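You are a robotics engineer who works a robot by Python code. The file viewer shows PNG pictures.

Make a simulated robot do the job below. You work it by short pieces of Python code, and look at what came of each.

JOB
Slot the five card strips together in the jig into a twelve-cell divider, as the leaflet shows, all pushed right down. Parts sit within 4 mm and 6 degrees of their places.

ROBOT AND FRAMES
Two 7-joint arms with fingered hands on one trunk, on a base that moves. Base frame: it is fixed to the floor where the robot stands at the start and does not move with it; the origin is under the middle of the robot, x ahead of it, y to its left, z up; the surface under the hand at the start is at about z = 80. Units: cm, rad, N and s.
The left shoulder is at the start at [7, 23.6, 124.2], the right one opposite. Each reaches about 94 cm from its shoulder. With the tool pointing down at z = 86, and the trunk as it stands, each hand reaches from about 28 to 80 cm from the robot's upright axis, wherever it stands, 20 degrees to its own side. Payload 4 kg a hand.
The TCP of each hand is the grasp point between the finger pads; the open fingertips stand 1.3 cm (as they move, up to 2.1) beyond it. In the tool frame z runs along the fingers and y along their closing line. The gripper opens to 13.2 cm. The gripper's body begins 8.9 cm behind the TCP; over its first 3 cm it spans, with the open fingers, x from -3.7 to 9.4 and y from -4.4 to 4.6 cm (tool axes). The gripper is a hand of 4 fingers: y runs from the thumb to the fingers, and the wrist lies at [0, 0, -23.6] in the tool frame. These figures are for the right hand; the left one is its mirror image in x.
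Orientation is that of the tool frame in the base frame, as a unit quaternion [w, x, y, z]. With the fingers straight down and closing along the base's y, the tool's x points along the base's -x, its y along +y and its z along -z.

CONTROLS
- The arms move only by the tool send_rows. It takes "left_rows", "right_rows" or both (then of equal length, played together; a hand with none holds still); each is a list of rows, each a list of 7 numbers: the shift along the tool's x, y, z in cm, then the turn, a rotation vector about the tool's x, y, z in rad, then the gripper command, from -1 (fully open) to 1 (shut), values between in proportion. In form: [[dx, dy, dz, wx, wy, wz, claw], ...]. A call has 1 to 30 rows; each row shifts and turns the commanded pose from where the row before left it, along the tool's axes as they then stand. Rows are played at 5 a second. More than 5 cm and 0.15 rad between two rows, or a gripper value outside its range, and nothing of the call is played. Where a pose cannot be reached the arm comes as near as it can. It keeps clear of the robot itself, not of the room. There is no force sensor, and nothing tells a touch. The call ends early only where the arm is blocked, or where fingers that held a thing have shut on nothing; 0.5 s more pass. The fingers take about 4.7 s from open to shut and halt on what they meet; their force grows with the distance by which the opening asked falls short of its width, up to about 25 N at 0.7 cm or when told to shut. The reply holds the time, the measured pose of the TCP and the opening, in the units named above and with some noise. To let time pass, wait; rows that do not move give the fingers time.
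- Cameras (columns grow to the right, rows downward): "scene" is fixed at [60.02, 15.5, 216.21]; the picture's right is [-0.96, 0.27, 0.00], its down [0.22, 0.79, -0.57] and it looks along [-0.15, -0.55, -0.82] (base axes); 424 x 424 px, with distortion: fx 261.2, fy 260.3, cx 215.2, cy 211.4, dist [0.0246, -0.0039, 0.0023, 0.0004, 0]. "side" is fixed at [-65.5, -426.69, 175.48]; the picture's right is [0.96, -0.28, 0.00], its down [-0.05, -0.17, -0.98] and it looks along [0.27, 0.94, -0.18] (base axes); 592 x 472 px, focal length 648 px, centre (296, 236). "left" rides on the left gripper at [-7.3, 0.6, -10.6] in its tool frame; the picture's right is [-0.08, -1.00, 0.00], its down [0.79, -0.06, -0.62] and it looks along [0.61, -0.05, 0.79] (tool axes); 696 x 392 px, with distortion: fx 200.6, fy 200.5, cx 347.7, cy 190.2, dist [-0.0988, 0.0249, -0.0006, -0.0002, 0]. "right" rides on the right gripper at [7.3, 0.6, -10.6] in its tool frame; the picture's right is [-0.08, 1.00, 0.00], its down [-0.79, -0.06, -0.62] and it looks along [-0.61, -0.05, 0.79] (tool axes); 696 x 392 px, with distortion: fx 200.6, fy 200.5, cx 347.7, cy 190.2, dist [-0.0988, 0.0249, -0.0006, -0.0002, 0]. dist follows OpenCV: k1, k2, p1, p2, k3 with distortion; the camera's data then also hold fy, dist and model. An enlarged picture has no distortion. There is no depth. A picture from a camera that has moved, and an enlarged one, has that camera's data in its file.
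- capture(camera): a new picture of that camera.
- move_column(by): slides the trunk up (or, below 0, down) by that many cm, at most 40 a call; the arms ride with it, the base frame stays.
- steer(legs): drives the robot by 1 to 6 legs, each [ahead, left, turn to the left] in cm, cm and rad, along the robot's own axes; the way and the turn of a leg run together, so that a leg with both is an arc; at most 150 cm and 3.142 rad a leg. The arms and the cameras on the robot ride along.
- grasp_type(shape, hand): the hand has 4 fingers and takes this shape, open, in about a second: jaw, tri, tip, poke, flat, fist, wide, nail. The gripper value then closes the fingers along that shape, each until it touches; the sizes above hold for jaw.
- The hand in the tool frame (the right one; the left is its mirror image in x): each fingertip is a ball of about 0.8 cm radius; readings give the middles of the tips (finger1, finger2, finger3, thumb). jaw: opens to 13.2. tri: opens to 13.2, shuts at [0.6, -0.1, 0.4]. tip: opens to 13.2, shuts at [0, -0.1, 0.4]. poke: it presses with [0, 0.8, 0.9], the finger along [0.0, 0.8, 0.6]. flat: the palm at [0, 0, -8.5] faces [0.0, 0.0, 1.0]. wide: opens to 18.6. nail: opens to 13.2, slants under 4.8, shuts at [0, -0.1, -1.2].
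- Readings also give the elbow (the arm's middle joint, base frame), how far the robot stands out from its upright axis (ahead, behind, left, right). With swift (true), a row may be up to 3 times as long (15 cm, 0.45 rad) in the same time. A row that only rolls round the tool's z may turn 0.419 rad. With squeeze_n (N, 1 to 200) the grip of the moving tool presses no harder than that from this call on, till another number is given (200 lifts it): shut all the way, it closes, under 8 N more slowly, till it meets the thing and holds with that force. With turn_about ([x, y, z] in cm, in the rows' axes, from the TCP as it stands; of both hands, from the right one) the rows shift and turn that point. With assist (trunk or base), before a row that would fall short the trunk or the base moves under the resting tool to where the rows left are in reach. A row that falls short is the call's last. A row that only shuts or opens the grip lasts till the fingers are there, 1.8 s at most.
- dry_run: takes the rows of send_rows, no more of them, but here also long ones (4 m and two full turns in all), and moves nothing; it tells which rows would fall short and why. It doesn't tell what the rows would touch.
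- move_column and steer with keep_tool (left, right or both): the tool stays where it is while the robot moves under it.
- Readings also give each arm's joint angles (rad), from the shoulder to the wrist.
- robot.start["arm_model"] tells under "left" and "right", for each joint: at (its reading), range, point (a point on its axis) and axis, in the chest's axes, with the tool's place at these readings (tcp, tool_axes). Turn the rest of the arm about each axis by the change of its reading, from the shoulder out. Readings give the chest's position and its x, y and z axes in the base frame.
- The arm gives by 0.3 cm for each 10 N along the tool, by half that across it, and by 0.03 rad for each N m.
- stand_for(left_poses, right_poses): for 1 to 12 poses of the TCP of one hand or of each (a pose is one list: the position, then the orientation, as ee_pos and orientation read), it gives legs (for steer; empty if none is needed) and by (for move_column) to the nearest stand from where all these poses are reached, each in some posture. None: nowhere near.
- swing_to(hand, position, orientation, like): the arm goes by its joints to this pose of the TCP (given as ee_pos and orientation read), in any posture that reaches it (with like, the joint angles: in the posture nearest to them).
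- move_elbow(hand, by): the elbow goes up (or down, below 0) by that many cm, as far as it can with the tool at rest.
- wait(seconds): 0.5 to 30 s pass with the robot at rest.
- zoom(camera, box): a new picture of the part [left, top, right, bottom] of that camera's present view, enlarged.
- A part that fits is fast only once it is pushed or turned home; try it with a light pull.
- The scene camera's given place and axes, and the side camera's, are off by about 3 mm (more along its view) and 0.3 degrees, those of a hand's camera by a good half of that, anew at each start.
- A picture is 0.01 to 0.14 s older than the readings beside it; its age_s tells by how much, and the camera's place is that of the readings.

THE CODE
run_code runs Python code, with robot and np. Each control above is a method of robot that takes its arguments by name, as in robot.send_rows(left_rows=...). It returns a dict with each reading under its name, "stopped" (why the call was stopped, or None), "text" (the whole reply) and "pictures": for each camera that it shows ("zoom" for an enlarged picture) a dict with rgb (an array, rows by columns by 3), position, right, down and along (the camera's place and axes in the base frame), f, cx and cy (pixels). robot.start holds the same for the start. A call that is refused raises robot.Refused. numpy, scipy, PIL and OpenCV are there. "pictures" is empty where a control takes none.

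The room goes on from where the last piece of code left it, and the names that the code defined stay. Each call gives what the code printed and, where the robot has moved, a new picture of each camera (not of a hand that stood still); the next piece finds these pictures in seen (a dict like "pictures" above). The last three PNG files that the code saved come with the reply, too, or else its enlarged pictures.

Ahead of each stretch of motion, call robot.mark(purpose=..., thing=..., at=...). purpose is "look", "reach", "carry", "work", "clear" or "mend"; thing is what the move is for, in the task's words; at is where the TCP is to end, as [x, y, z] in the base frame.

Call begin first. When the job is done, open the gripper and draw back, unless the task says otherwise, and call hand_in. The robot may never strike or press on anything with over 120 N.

Request:
begin()

```text
The code runs in /workdir/runs/start0.
t: 0.0
left_ee_pos: [40.69, 4.74, 114.86]
left_orientation: [-0.001, -0.001, 1.0, 0.002]
left_finger_gap: 13.18
left_shape: jaw
left_fingertips: [[-2.26, 7.33, 0.47], [0.02, 7.47, 0.51], [2.36, 7.48, 0.52], [0.0, -7.6, 0.4]]
left_joint angles: [2.297, 0.368, -1.693, 1.998, -1.412, 0.672, -1.497]
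left_elbow: [32.4, 33.01, 146.0]
right_ee_pos: [46.09, -37.15, 108.11]
right_orientation: [0.0, -0.001, 1.0, 0.0]
right_finger_gap: 13.18
right_shape: jaw
right_fingertips: [[2.3, 7.37, 0.51], [-0.05, 7.39, 0.45], [-2.29, 7.42, 0.49], [-0.01, -7.44, 0.45]]
right_joint angles: [-0.374, 2.347, 0.382, 1.995, -1.133, 0.59, 0.86]
right_elbow: [18.62, -47.54, 146.35]
trunk travel left (down, up): [-72.1, 21.9]
robot x, y, heading: [0.51, -0.21, 0.002]
stands out: [51.6, 28.8, 39.2, 56.1]
chest position: [0.43, -0.17, 124.16]
chest axes: [[1.0, 0.0, -0.003], [0.0, 1.0, 0.001], [0.003, -0.001, 1.0]]
at 0 s; pictures: scene, right, left, side
```

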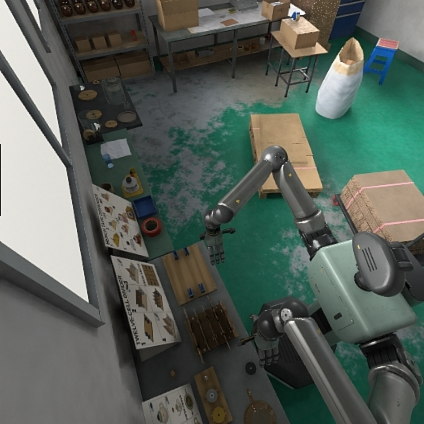

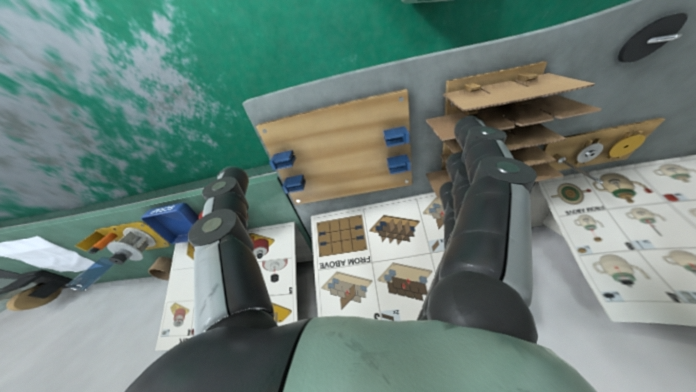

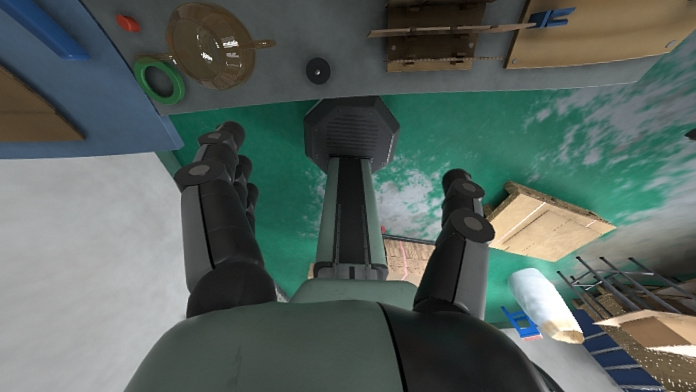

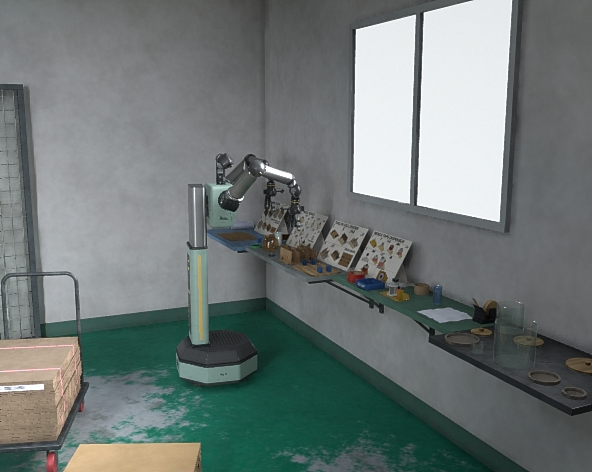

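```python
import cv2
from PIL import Image
print(robot.start.keys())
for k,v in robot.start['pictures'].items():
    print(k,{a:(b if a!='rgb' else b.shape) for a,b in v.items()})
print(robot.start['arm_model'])
r=robot.zoom(camera='scene',box=[100,250,200,365])
print(r['text'])
print({a:(b if a!='rgb' else b.shape) for a,b in r['pictures']['zoom'].items()})
r=robot.zoom(camera='scene',box=[150,235,255,365])
r=robot.zoom(camera='right',box=[300,180,460,330])
```

```text
dict_keys(['stopped', 'text', 't', 'left_ee_pos', 'left_orientation', 'left_finger_gap', 'left_shape', 'left_fingertips', 'left_joint angles', 'left_elbow', 'right_ee_pos', 'right_orientation', 'right_finger_gap', 'right_shape', 'right_fingertips', 'right_joint angles', 'right_elbow', 'trunk travel left (down, up)', 'robot x, y, heading', 'stands out', 'chest position', 'chest axes', 'pictures', 'arm_model'])
scene {'position': array([ 60.02,  15.5 , 216.21]), 'right': array([-0.9624,  0.2717,  0.    ]), 'down': array([ 0.2232,  0.7905, -0.5703]), 'along': array([-0.1549, -0.5489, -0.8214]), 'f': 261.2, 'cx': 215.2, 'cy': 211.4, 'fy': 260.3, 'dist': array([ 0.0246, -0.0039,  0.0023,  0.0004,  0.    ]), 'model': 'radial', 'age_s': 0.085, 'rgb': (424, 424, 3)}
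right {'position': array([ 38.9 , -36.67, 118.81]), 'right': array([7.860e-02, 9.969e-01, 9.000e-04]), 'down': array([ 0.7853, -0.0624,  0.6159]), 'along': array([ 0.6141, -0.0476, -0.7878]), 'f': 200.6, 'cx': 347.7, 'cy': 190.2, 'fy': 200.5, 'dist': array([-0.0988,  0.0249, -0.0006, -0.0002,  0.    ]), 'model': 'radial', 'age_s': 0.082, 'rgb': (392, 696, 3)}
left {'position': array([ 48.17,   5.31, 125.23]), 'right': array([ 7.76e-02, -9.97e-01, -7.00e-04]), 'down': array([-0.7841, -0.0614,  0.6175]), 'along': array([-0.6157, -0.0474, -0.7865]), 'f': 200.6, 'cx': 347.7, 'cy': 190.2, 'fy': 200.5, 'dist': array([-0.0988,  0.0249, -0.0006, -0.0002,  0.    ]), 'model': 'radial', 'age_s': 0.085, 'rgb': (392, 696, 3)}
side {'position': array([ -65.5 , -426.69,  175.48]), 'right': array([ 0.9607, -0.2777,  0.    ]), 'down': array([-0.05  , -0.1731, -0.9836]), 'along': array([ 0.2731,  0.9449, -0.1802]), 'f': 648.4, 'cx': 296.0, 'cy': 236.0, 'age_s': 0.091, 'rgb': (472, 592, 3)}
{'left': {'at': [2.29703, 0.36896, -1.69314, 1.99927, -1.4118, 0.6723, -1.49819], 'range': [[-1.15192, 2.96706], [-0.40143, 2.56563], [-2.56563, 2.56563], [0.03491, 2.51327], [-1.46608, 1.46608], [-2.00713, 2.00713], [-3.00197, 3.00197]], 'point': [[6.63, 16.36, 0.03], [6.63, 23.68, 0.02], [13.88, 27.45, 6.49], [31.88, 33.33, 22.06], [35.1, 5.36, 20.58], [40.0, 5.0, 14.47], [40.03, 5.0, 8.97]], 'axis': [[0.0, -1.0, 0.001], [-0.6662, 0.0008, 0.7457], [-0.6955, -0.3613, -0.621], [0.6285, 0.113, -0.7696], [-0.7774, 0.0559, -0.6266], [0.0721, 0.9974, -0.0004], [-0.0048, 0.0008, 1.0]], 'slides': [False, False, False, False, False, False, False], 'tcp': [40.12, 4.98, -9.17], 'tool_axes': [[-1.0, -0.0004, -0.0048], [-0.0004, 1.0, -0.0008], [0.0048, -0.0008, -1.0]]}, 'right': {'at': [-0.37402, 2.34747, 0.38293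, 1.99509, -1.1322, 0.58922, 0.86062], 'range': [[-1.15192, 2.96706], [-0.40143, 2.56563], [-2.56563, 2.56563], [0.03491, 2.51327], [-1.46608, 1.46608], [-2.00713, 2.00713], [-3.00197, 3.00197]], 'point': [[6.63, -16.1, 0.06], [6.63, -23.42, 0.07], [9.28, -30.85, 6.89], [18.47, -47.35, 22.51], [42.05, -34.15, 14.47], [45.39, -37.0, 7.97], [45.42, -37.01, 2.47]], 'axis': [[0.0, -1.0, 0.001], [-0.932, 0.0004, 0.3625], [0.2541, -0.7125, 0.654], [-0.1083, 0.651, 0.7513], [0.6273, -0.5416, 0.5597], [0.6522, 0.758, 0.0025], [0.0053, -0.0012, -1.0]], 'slides': [False, False, False, False, False, False, False], 'tcp': [45.51, -37.03, -15.67], 'tool_axes': [[-1.0, 0.0004, -0.0053], [0.0004, 1.0, -0.0012], [0.0053, -0.0012, -1.0]]}}
3.72 times; it has an f, cx and cy of its own
{'position': array([ 60.02,  15.5 , 216.21]), 'right': array([-0.9624,  0.2717,  0.    ]), 'down': array([ 0.2232,  0.7905, -0.5703]), 'along': array([-0.1549, -0.5489, -0.8214]), 'f': 971.7, 'cx': 453.1, 'cy': -142.8, 'age_s': 0.085, 'rgb': (424, 424, 3)}
at 0 s; pictures: 002_zoom.png, 003_zoom.png, 004_zoom.png
```

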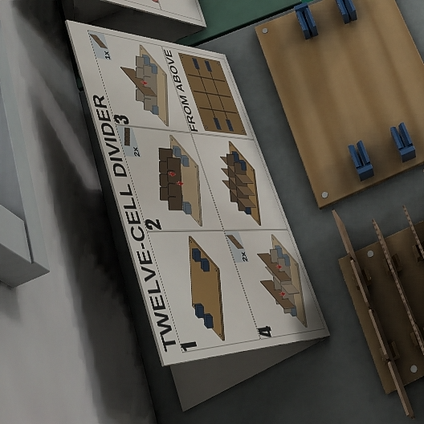

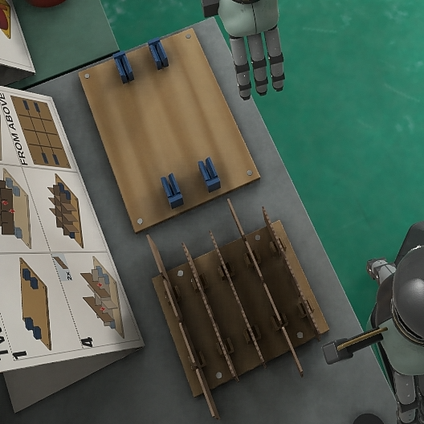

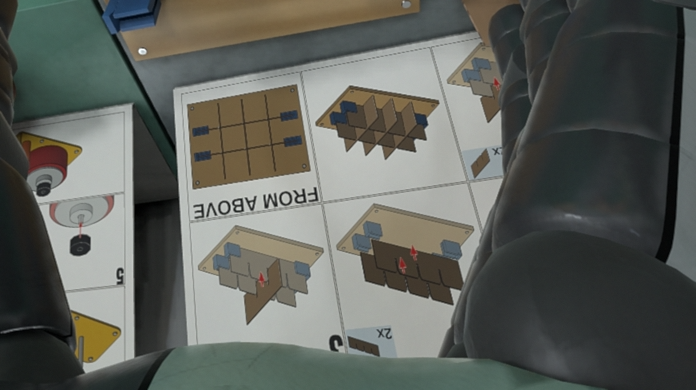

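```python
def Z(cam,box,name=None,rot=0,scale=1):
    p=robot.zoom(camera=cam,box=list(box))['pictures']['zoom']
    if name:
        im=Image.fromarray(p['rgb'])
        if scale!=1: im=im.resize((int(im.width*scale),int(im.height*scale)),Image.LANCZOS)
        if rot: im=im.rotate(rot,expand=True,resample=Image.BICUBIC)
        im.save(name)
    return p
a=Z('scene',[108,252,178,322],'a.png',-108,2)
b=Z('scene',[116,290,186,360],'b.png',-108,2)
c=Z('right',[345,215,461,310],'c.png',180,1.5)
```

```text
at 0 s; pictures: a.png, b.png, c.png
```

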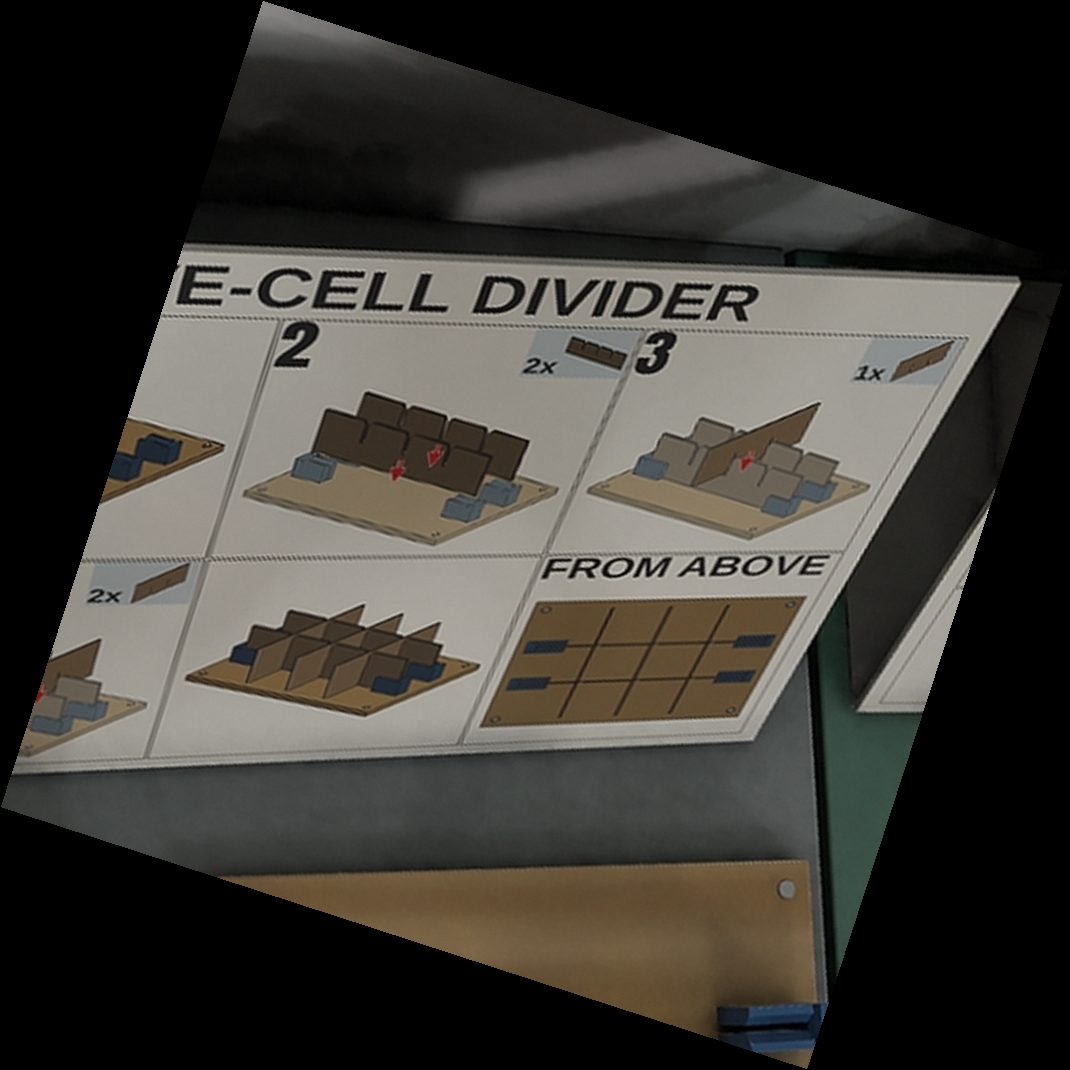

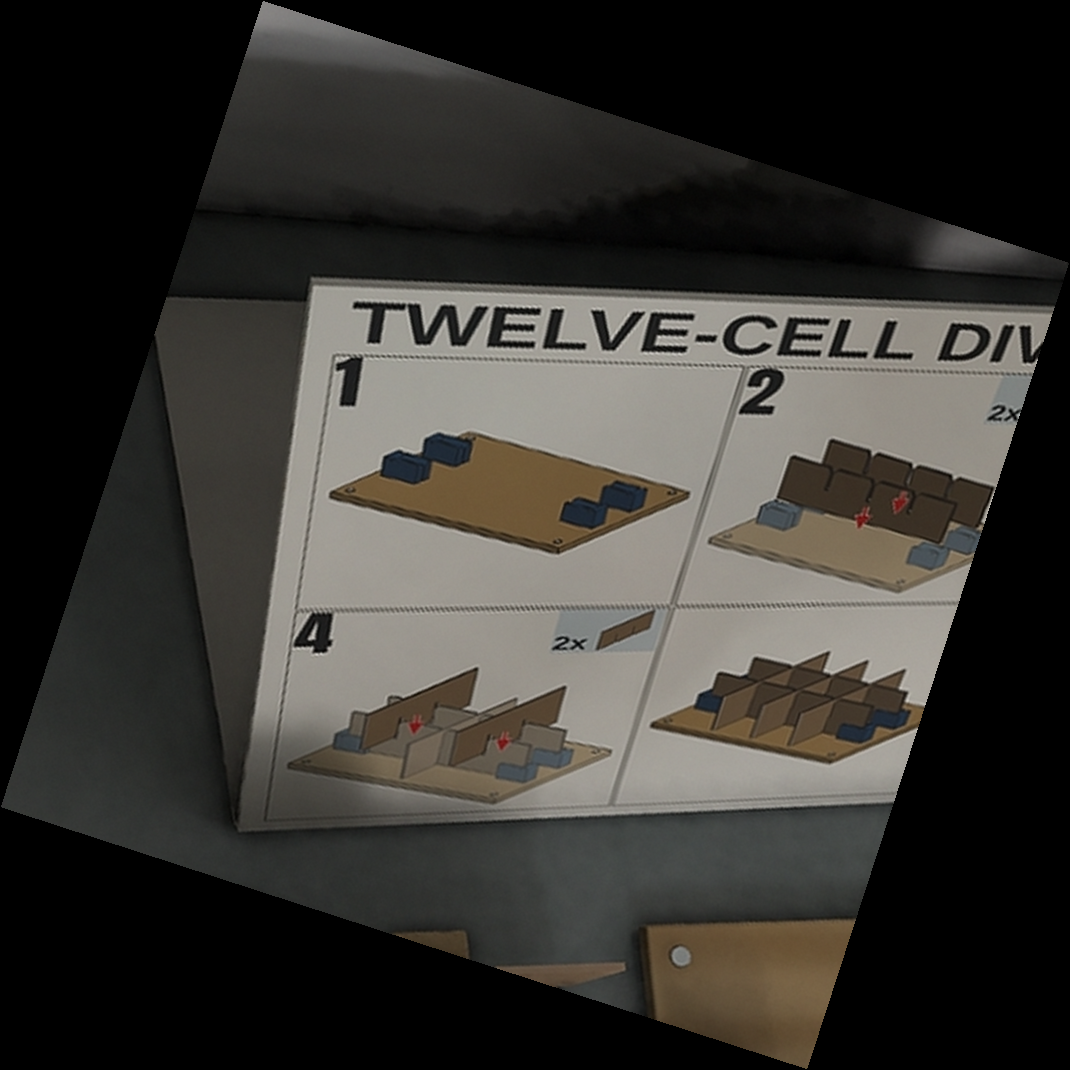

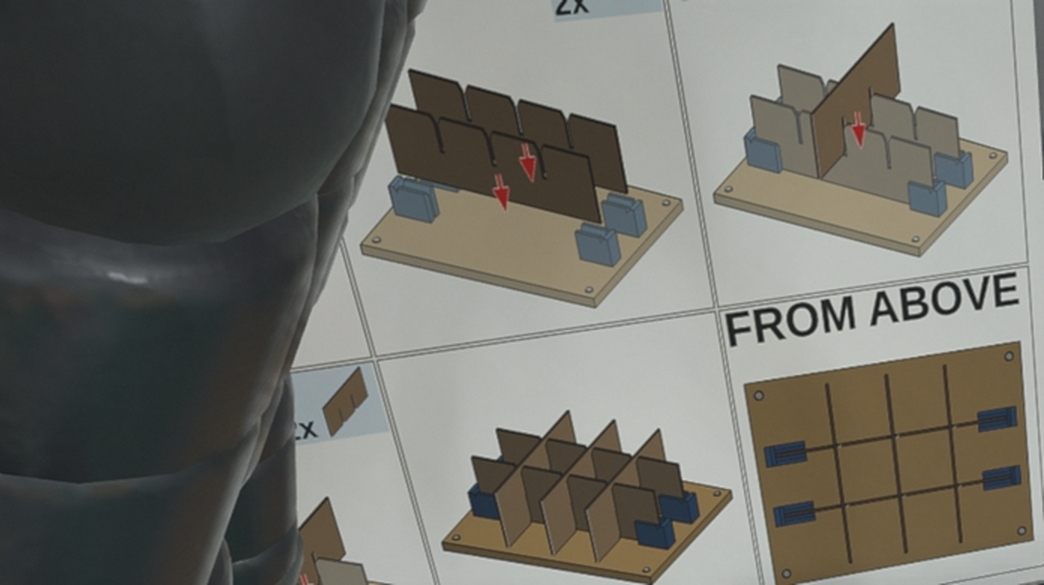

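```python
zs_rack=Z('scene',[177,293,248,364],'a.png',0,2)
zr_rack=Z('right',[415,50,615,200],'b.png',0,2)
zl_rack=Z('left',[360,0,590,90],'c.png',0,2)
for p in (zs_rack,zr_rack,zl_rack): print({a:(b if a!='rgb' else b.shape) for a,b in p.items()})
```

```text
{'position': array([ 60.02,  15.5 , 216.21]), 'right': array([-0.9624,  0.2717,  0.    ]), 'down': array([ 0.2232,  0.7905, -0.5703]), 'along': array([-0.1549, -0.5489, -0.8214]), 'f': 1566.6, 'cx': 228.0, 'cy': -486.3, 'age_s': 0.085, 'rgb': (424, 424, 3)}
{'position': array([ 38.9 , -36.67, 118.81]), 'right': array([7.860e-02, 9.969e-01, 9.000e-04]), 'down': array([ 0.7853, -0.0624,  0.6159]), 'along': array([ 0.6141, -0.0476, -0.7878]), 'f': 473.0, 'cx': -81.9, 'cy': 363.0, 'age_s': 0.082, 'rgb': (390, 696, 3)}
{'position': array([ 48.17,   5.31, 125.23]), 'right': array([ 7.76e-02, -9.97e-01, -7.00e-04]), 'down': array([-0.7841, -0.0614,  0.6175]), 'along': array([-0.6157, -0.0474, -0.7865]), 'f': 545.3, 'cx': -34.3, 'cy': 619.3, 'age_s': 0.085, 'rgb': (390, 696, 3)}
at 0 s; pictures: a.png, b.png, c.png
```

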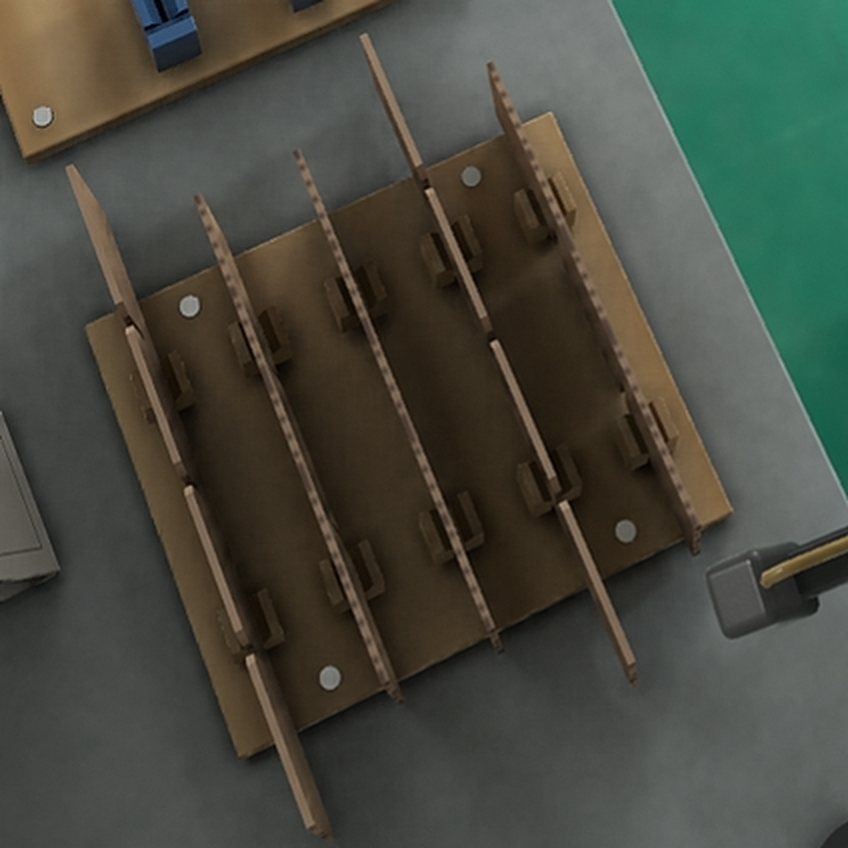

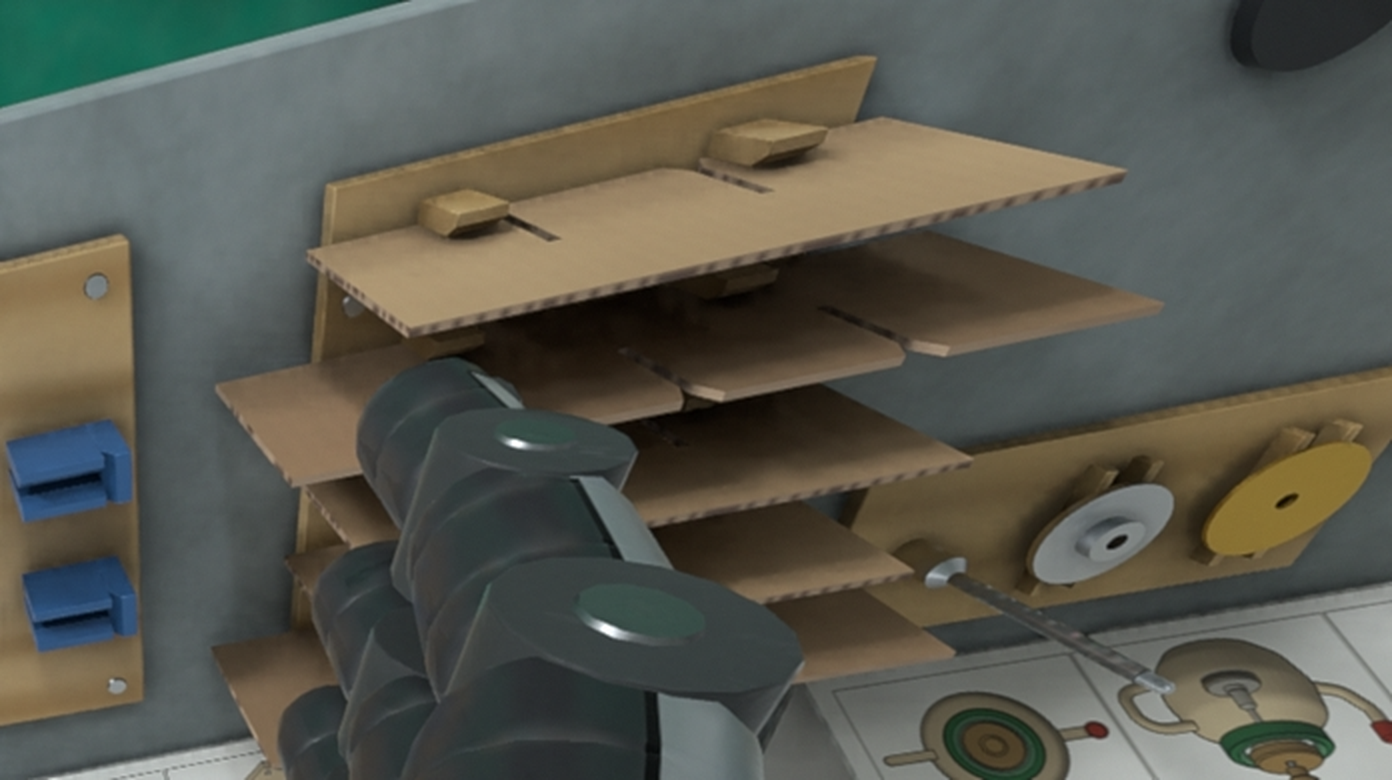

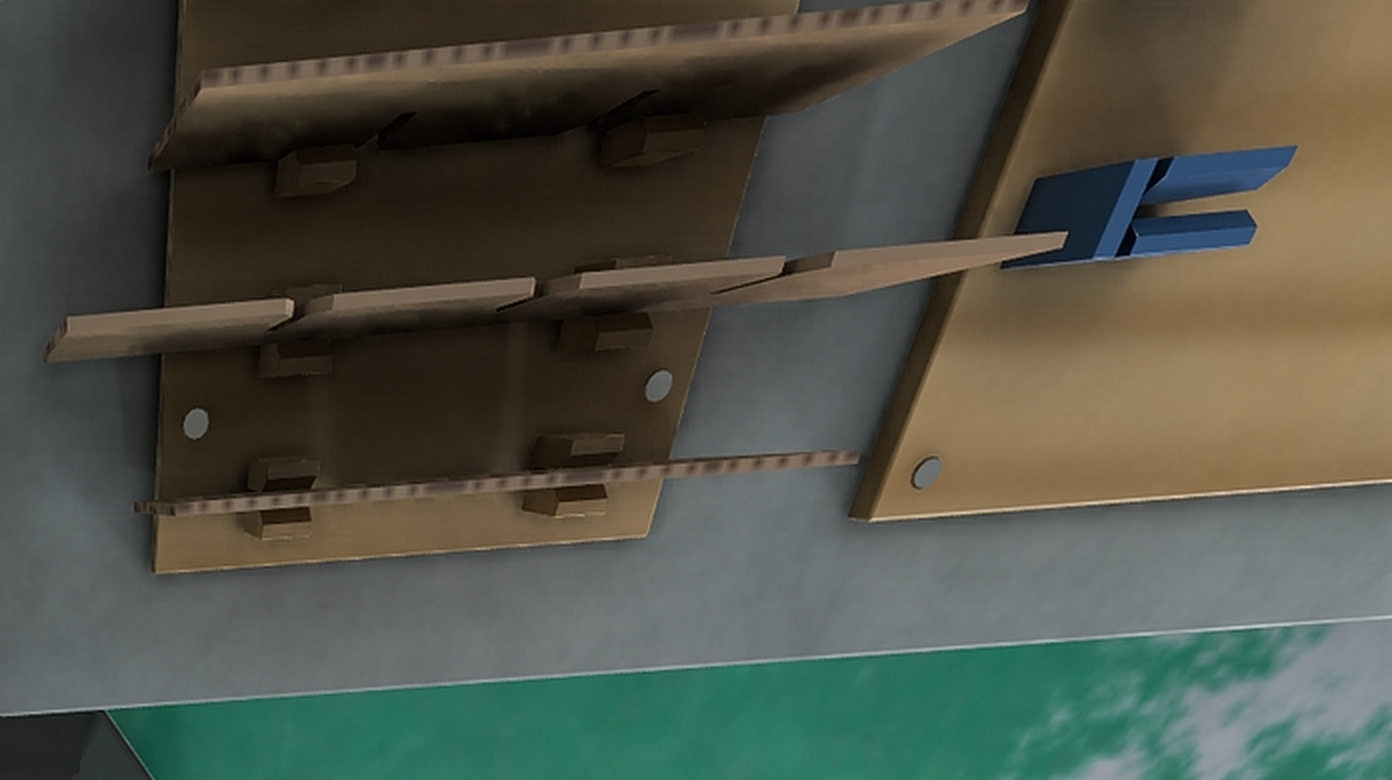

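```python
zs_jig=Z('scene',[154,238,225,309],'a.png',0,2)
zr_jig=Z('right',[235,85,435,210],'b.png',0,2)
zl_jig=Z('left',[480,0,696,100],'c.png',0,2)
for p in (zs_jig,zr_jig,zl_jig): print({a:(b if a!='rgb' else b.shape) for a,b in p.items()})
```

```text
{'position': array([ 60.02,  15.5 , 216.21]), 'right': array([-0.9624,  0.2717,  0.    ]), 'down': array([ 0.2232,  0.7905, -0.5703]), 'along': array([-0.1549, -0.5489, -0.8214]), 'f': 1561.3, 'cx': 365.3, 'cy': -158.8, 'age_s': 0.085, 'rgb': (424, 424, 3)}
{'position': array([ 38.9 , -36.67, 118.81]), 'right': array([7.860e-02, 9.969e-01, 9.000e-04]), 'down': array([ 0.7853, -0.0624,  0.6159]), 'along': array([ 0.6141, -0.0476, -0.7878]), 'f': 593.9, 'cx': 389.1, 'cy': 328.8, 'age_s': 0.082, 'rgb': (390, 696, 3)}
{'position': array([ 48.17,   5.31, 125.23]), 'right': array([ 7.76e-02, -9.97e-01, -7.00e-04]), 'down': array([-0.7841, -0.0614,  0.6175]), 'along': array([-0.6157, -0.0474, -0.7865]), 'f': 626.2, 'cx': -438.8, 'cy': 668.3, 'age_s': 0.085, 'rgb': (390, 696, 3)}
at 0 s; pictures: a.png, b.png, c.png
```

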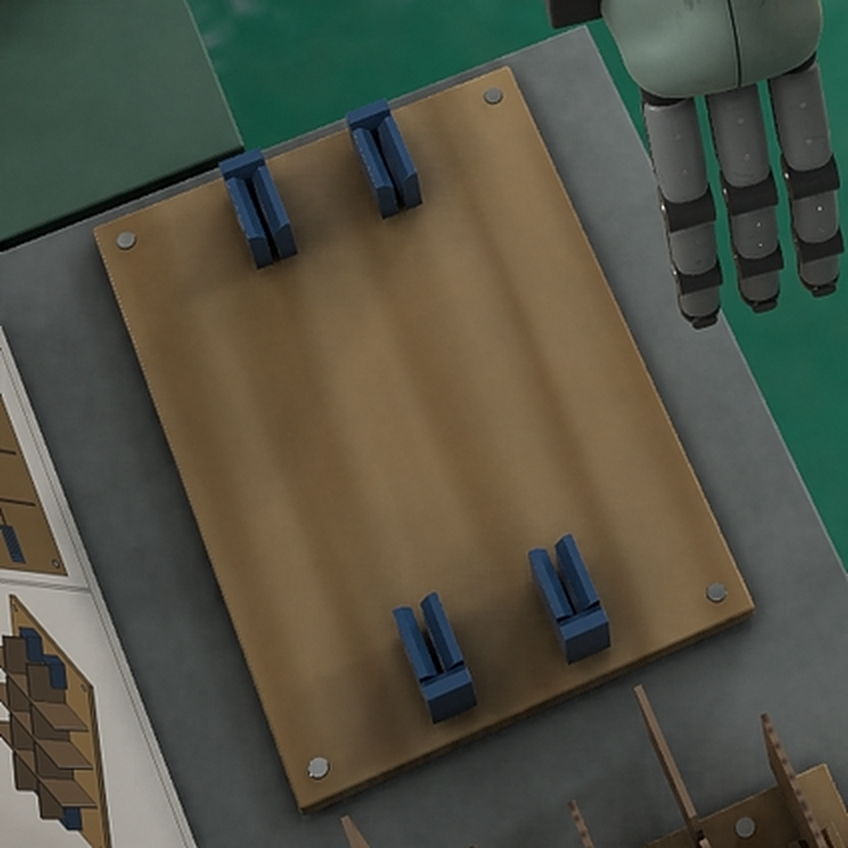

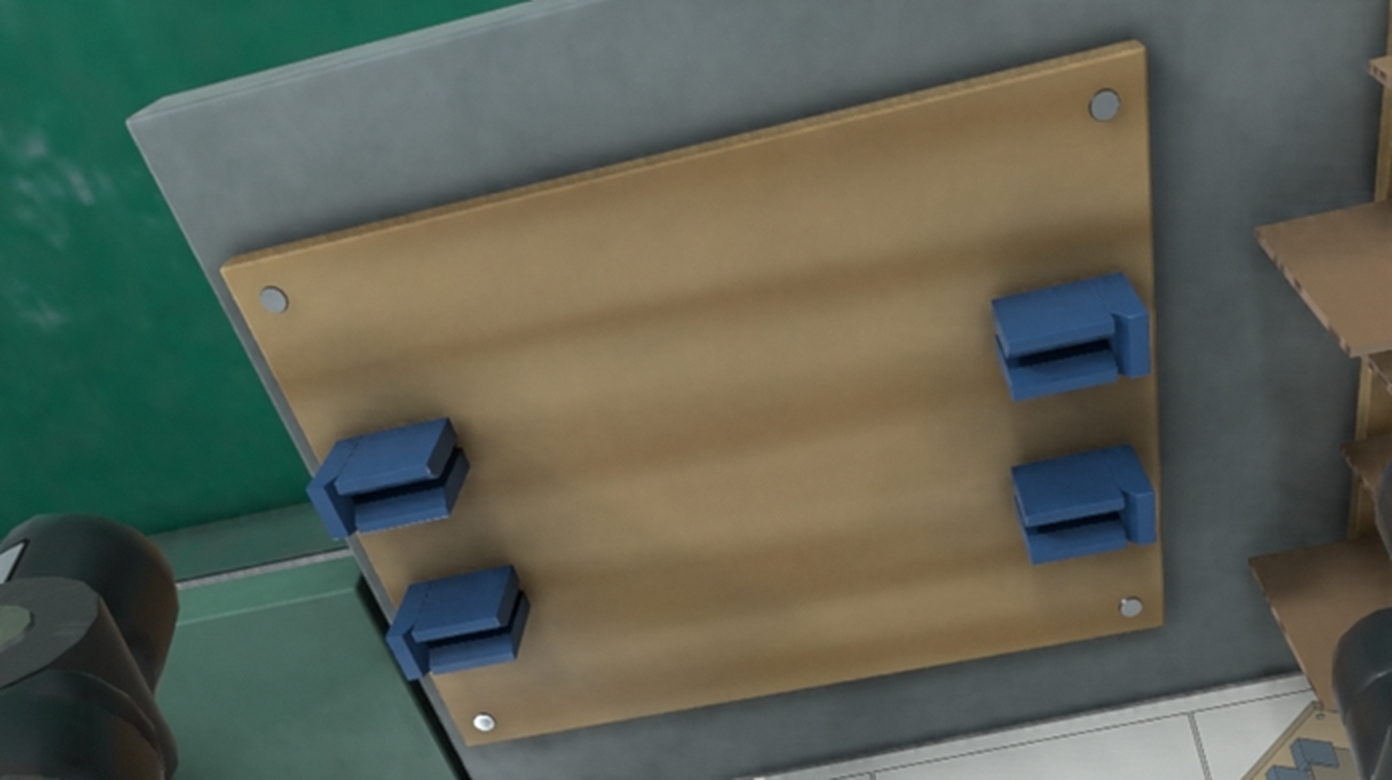

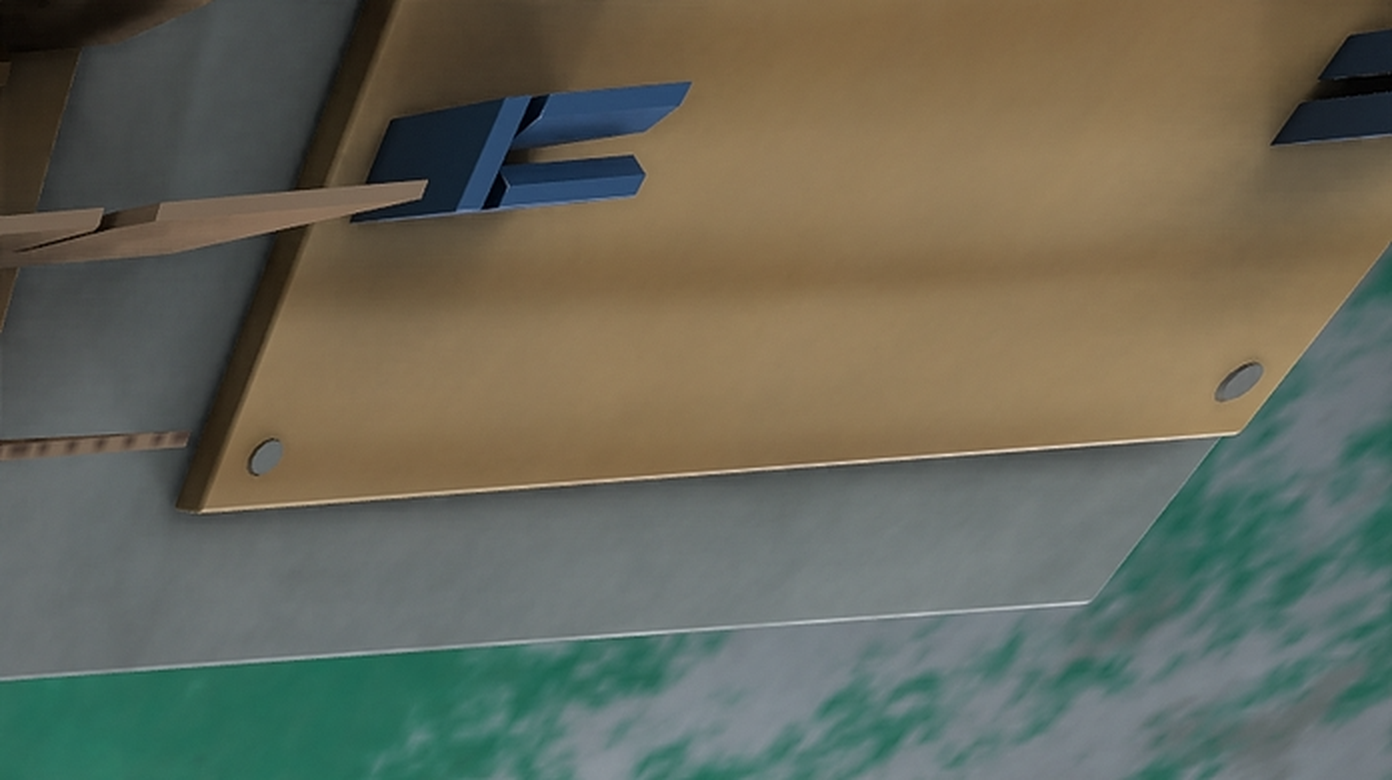

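```python
np.set_printoptions(precision=3,suppress=True,linewidth=150)
def ray(p,u,v,s=2):
    u=u/s;v=v/s
    if 'dist' in p:
        K=np.array([[p['f'],0,p['cx']],[0,p.get('fy',p['f']),p['cy']],[0,0,1]])
        x,y=cv2.undistortPointsIter(np.array([[[u,v]]],float),K,np.array(p['dist']),None,None,(3,100,1e-9))[0,0]
    else:
        x=(u-p['cx'])/p['f'];y=(v-p['cy'])/p['f']
    d=p['along']+x*p['right']+y*p['down']
    return np.array(p['position']),d/np.linalg.norm(d)
def tri(*rs):
    A=np.zeros((3,3));b=np.zeros(3)
    for o,d in rs:
        M=np.eye(3)-np.outer(d,d);A+=M;b+=M@o
    X=np.linalg.solve(A,b)
    return X,np.array([np.linalg.norm(np.cross(X-o,d)) for o,d in rs])
def onz(r,z):
    o,d=r;return o+d*(z-o[2])/d[2]
def proj(p,X,s=1):
    X=np.atleast_2d(X)-p['position']
    x=X@p['right']/(X@p['along']);y=X@p['down']/(X@p['along'])
    if 'dist' in p:
        k1,k2,p1,p2,k3=p['dist'];r2=x*x+y*y
        x,y=x*(1+k1*r2+k2*r2*r2)+2*p1*x*y+p2*(r2+2*x*x),y*(1+k1*r2+k2*r2*r2)+p1*(r2+2*y*y)+2*p2*x*y
    return np.stack([p['f']*x+p['cx'],p.get('fy',p['f'])*y+p['cy']],1)*s
print('screw near left',tri(ray(zs_jig,716,592),ray(zr_jig,1105,106),ray(zl_jig,266,457)))
print('screw near right',tri(ray(zs_jig,493,95),ray(zr_jig,273,300),ray(zl_jig,1241,381)))
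print('screw far left',tri(ray(zs_jig,318,767),ray(zr_jig,1131,607)))
print('screw far right',tri(ray(zs_jig,126,240),ray(zr_jig,484,722)))
print('corner nl',tri(ray(zs_jig,755,606),ray(zr_jig,1145,47),ray(zl_jig,202,511)))
print('corner nr',tri(ray(zs_jig,510,67),ray(zr_jig,221,270),ray(zl_jig,1238,432)))
print('S1 top right',tri(ray(zs_rack,492,64),ray(zr_rack,412,332),ray(zl_rack,858,457)))
print('S1 top left',tri(ray(zs_rack,695,532),ray(zr_rack,1125,175),ray(zl_rack,172,509)))
print('L1 top right',tri(ray(zs_rack,364,35),ray(zr_rack,295,482),ray(zl_rack,1066,239)))
print('L1 top left',tri(ray(zs_rack,632,665),ray(zr_rack,1162,305),ray(zl_rack,68,325)))
print('S2 top left',tri(ray(zs_rack,494,632),ray(zr_rack,970,461),ray(zl_rack,203,78)))
print('S2 top right',tri(ray(zs_rack,298,151),ray(zl_rack,1028,3)))
print('S3 top left',tri(ray(zs_rack,391,686),ray(zr_rack,911,570)))
print('L2 top left',tri(ray(zs_rack,314,826),ray(zr_rack,954,652)))
print('S1 bot left',tri(ray(zl_rack,137,507),ray(zr_rack,884,119)))
print('rack corner nl',tri(ray(zs_rack,733,511),ray(zr_rack,876,60),ray(zl_rack,156,573)))
print('rack corner nr',tri(ray(zs_rack,552,113),ray(zr_rack,331,188),ray(zl_rack,647,537)))
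print('table corner',tri(ray(zs_jig,586,26),ray(zr_jig,127,123),ray(zl_jig,1090,601)))
```

```text
screw near left (array([ 48.37 , -27.873,  81.294]), array([0.316, 0.134, 0.213]))
screw near right (array([ 52.238, -54.515,  80.734]), array([0.243, 0.184, 0.12 ]))
screw far left (array([ 66.505, -25.314,  81.756]), array([0.125, 0.125]))
screw far right (array([ 70.398, -51.496,  81.579]), array([0.121, 0.121]))
corner nl (array([ 46.92 , -26.853,  81.235]), array([0.3  , 0.132, 0.21 ]))
corner nr (array([ 51.134, -55.85 ,  80.657]), array([0.236, 0.173, 0.119]))
S1 top right (array([ 48.472, -20.036,  88.953]), array([0.27 , 0.092, 0.218]))
S1 top left (array([45.883, -1.629, 88.975]), array([0.145, 0.119, 0.11 ]))
L1 top right (array([ 53.087, -22.531,  88.947]), array([0.29 , 0.115, 0.215]))
L1 top left (array([49.507,  1.903, 89.09 ]), array([0.089, 0.108, 0.092]))
S2 top left (array([54.082, -0.518, 89.042]), array([0.066, 0.025, 0.077]))
S2 top right (array([ 56.838, -19.29 ,  88.051]), array([0.13, 0.13]))
S3 top left (array([58.136,  0.083, 89.008]), array([0.018, 0.018]))
L2 top left (array([61.855,  3.633, 89.159]), array([0.032, 0.032]))
S1 bot left (array([45.298, -1.788, 81.182]), array([0.121, 0.121]))
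rack corner nl (array([43.478, -2.985, 81.149]), array([0.164, 0.026, 0.169]))
rack corner nr (array([ 45.856, -19.721,  80.805]), array([0.216, 0.061, 0.175]))
table corner (array([ 46.853, -57.767,  79.327]), array([0.2  , 0.159, 0.071]))
at 0 s; pictures: none, as the robot has not moved
```

```python
zr_fl=Z('right',[352,120,448,176],'a.png',0,2)
zr_fr=Z('right',[242,143,338,199],'b.png',0,2)
zl_f=Z('left',[510,0,600,50],'c.png',0,2)
for p in (zr_fl,zr_fr,zl_f): print(p['f'],p['cx'],p['cy'])
```

```text
1335.4 -12.6 484.1
1352.9 748.7 328.3
1373.3 -1212.4 1441.4
at 0 s; pictures: a.png, b.png, c.png
```

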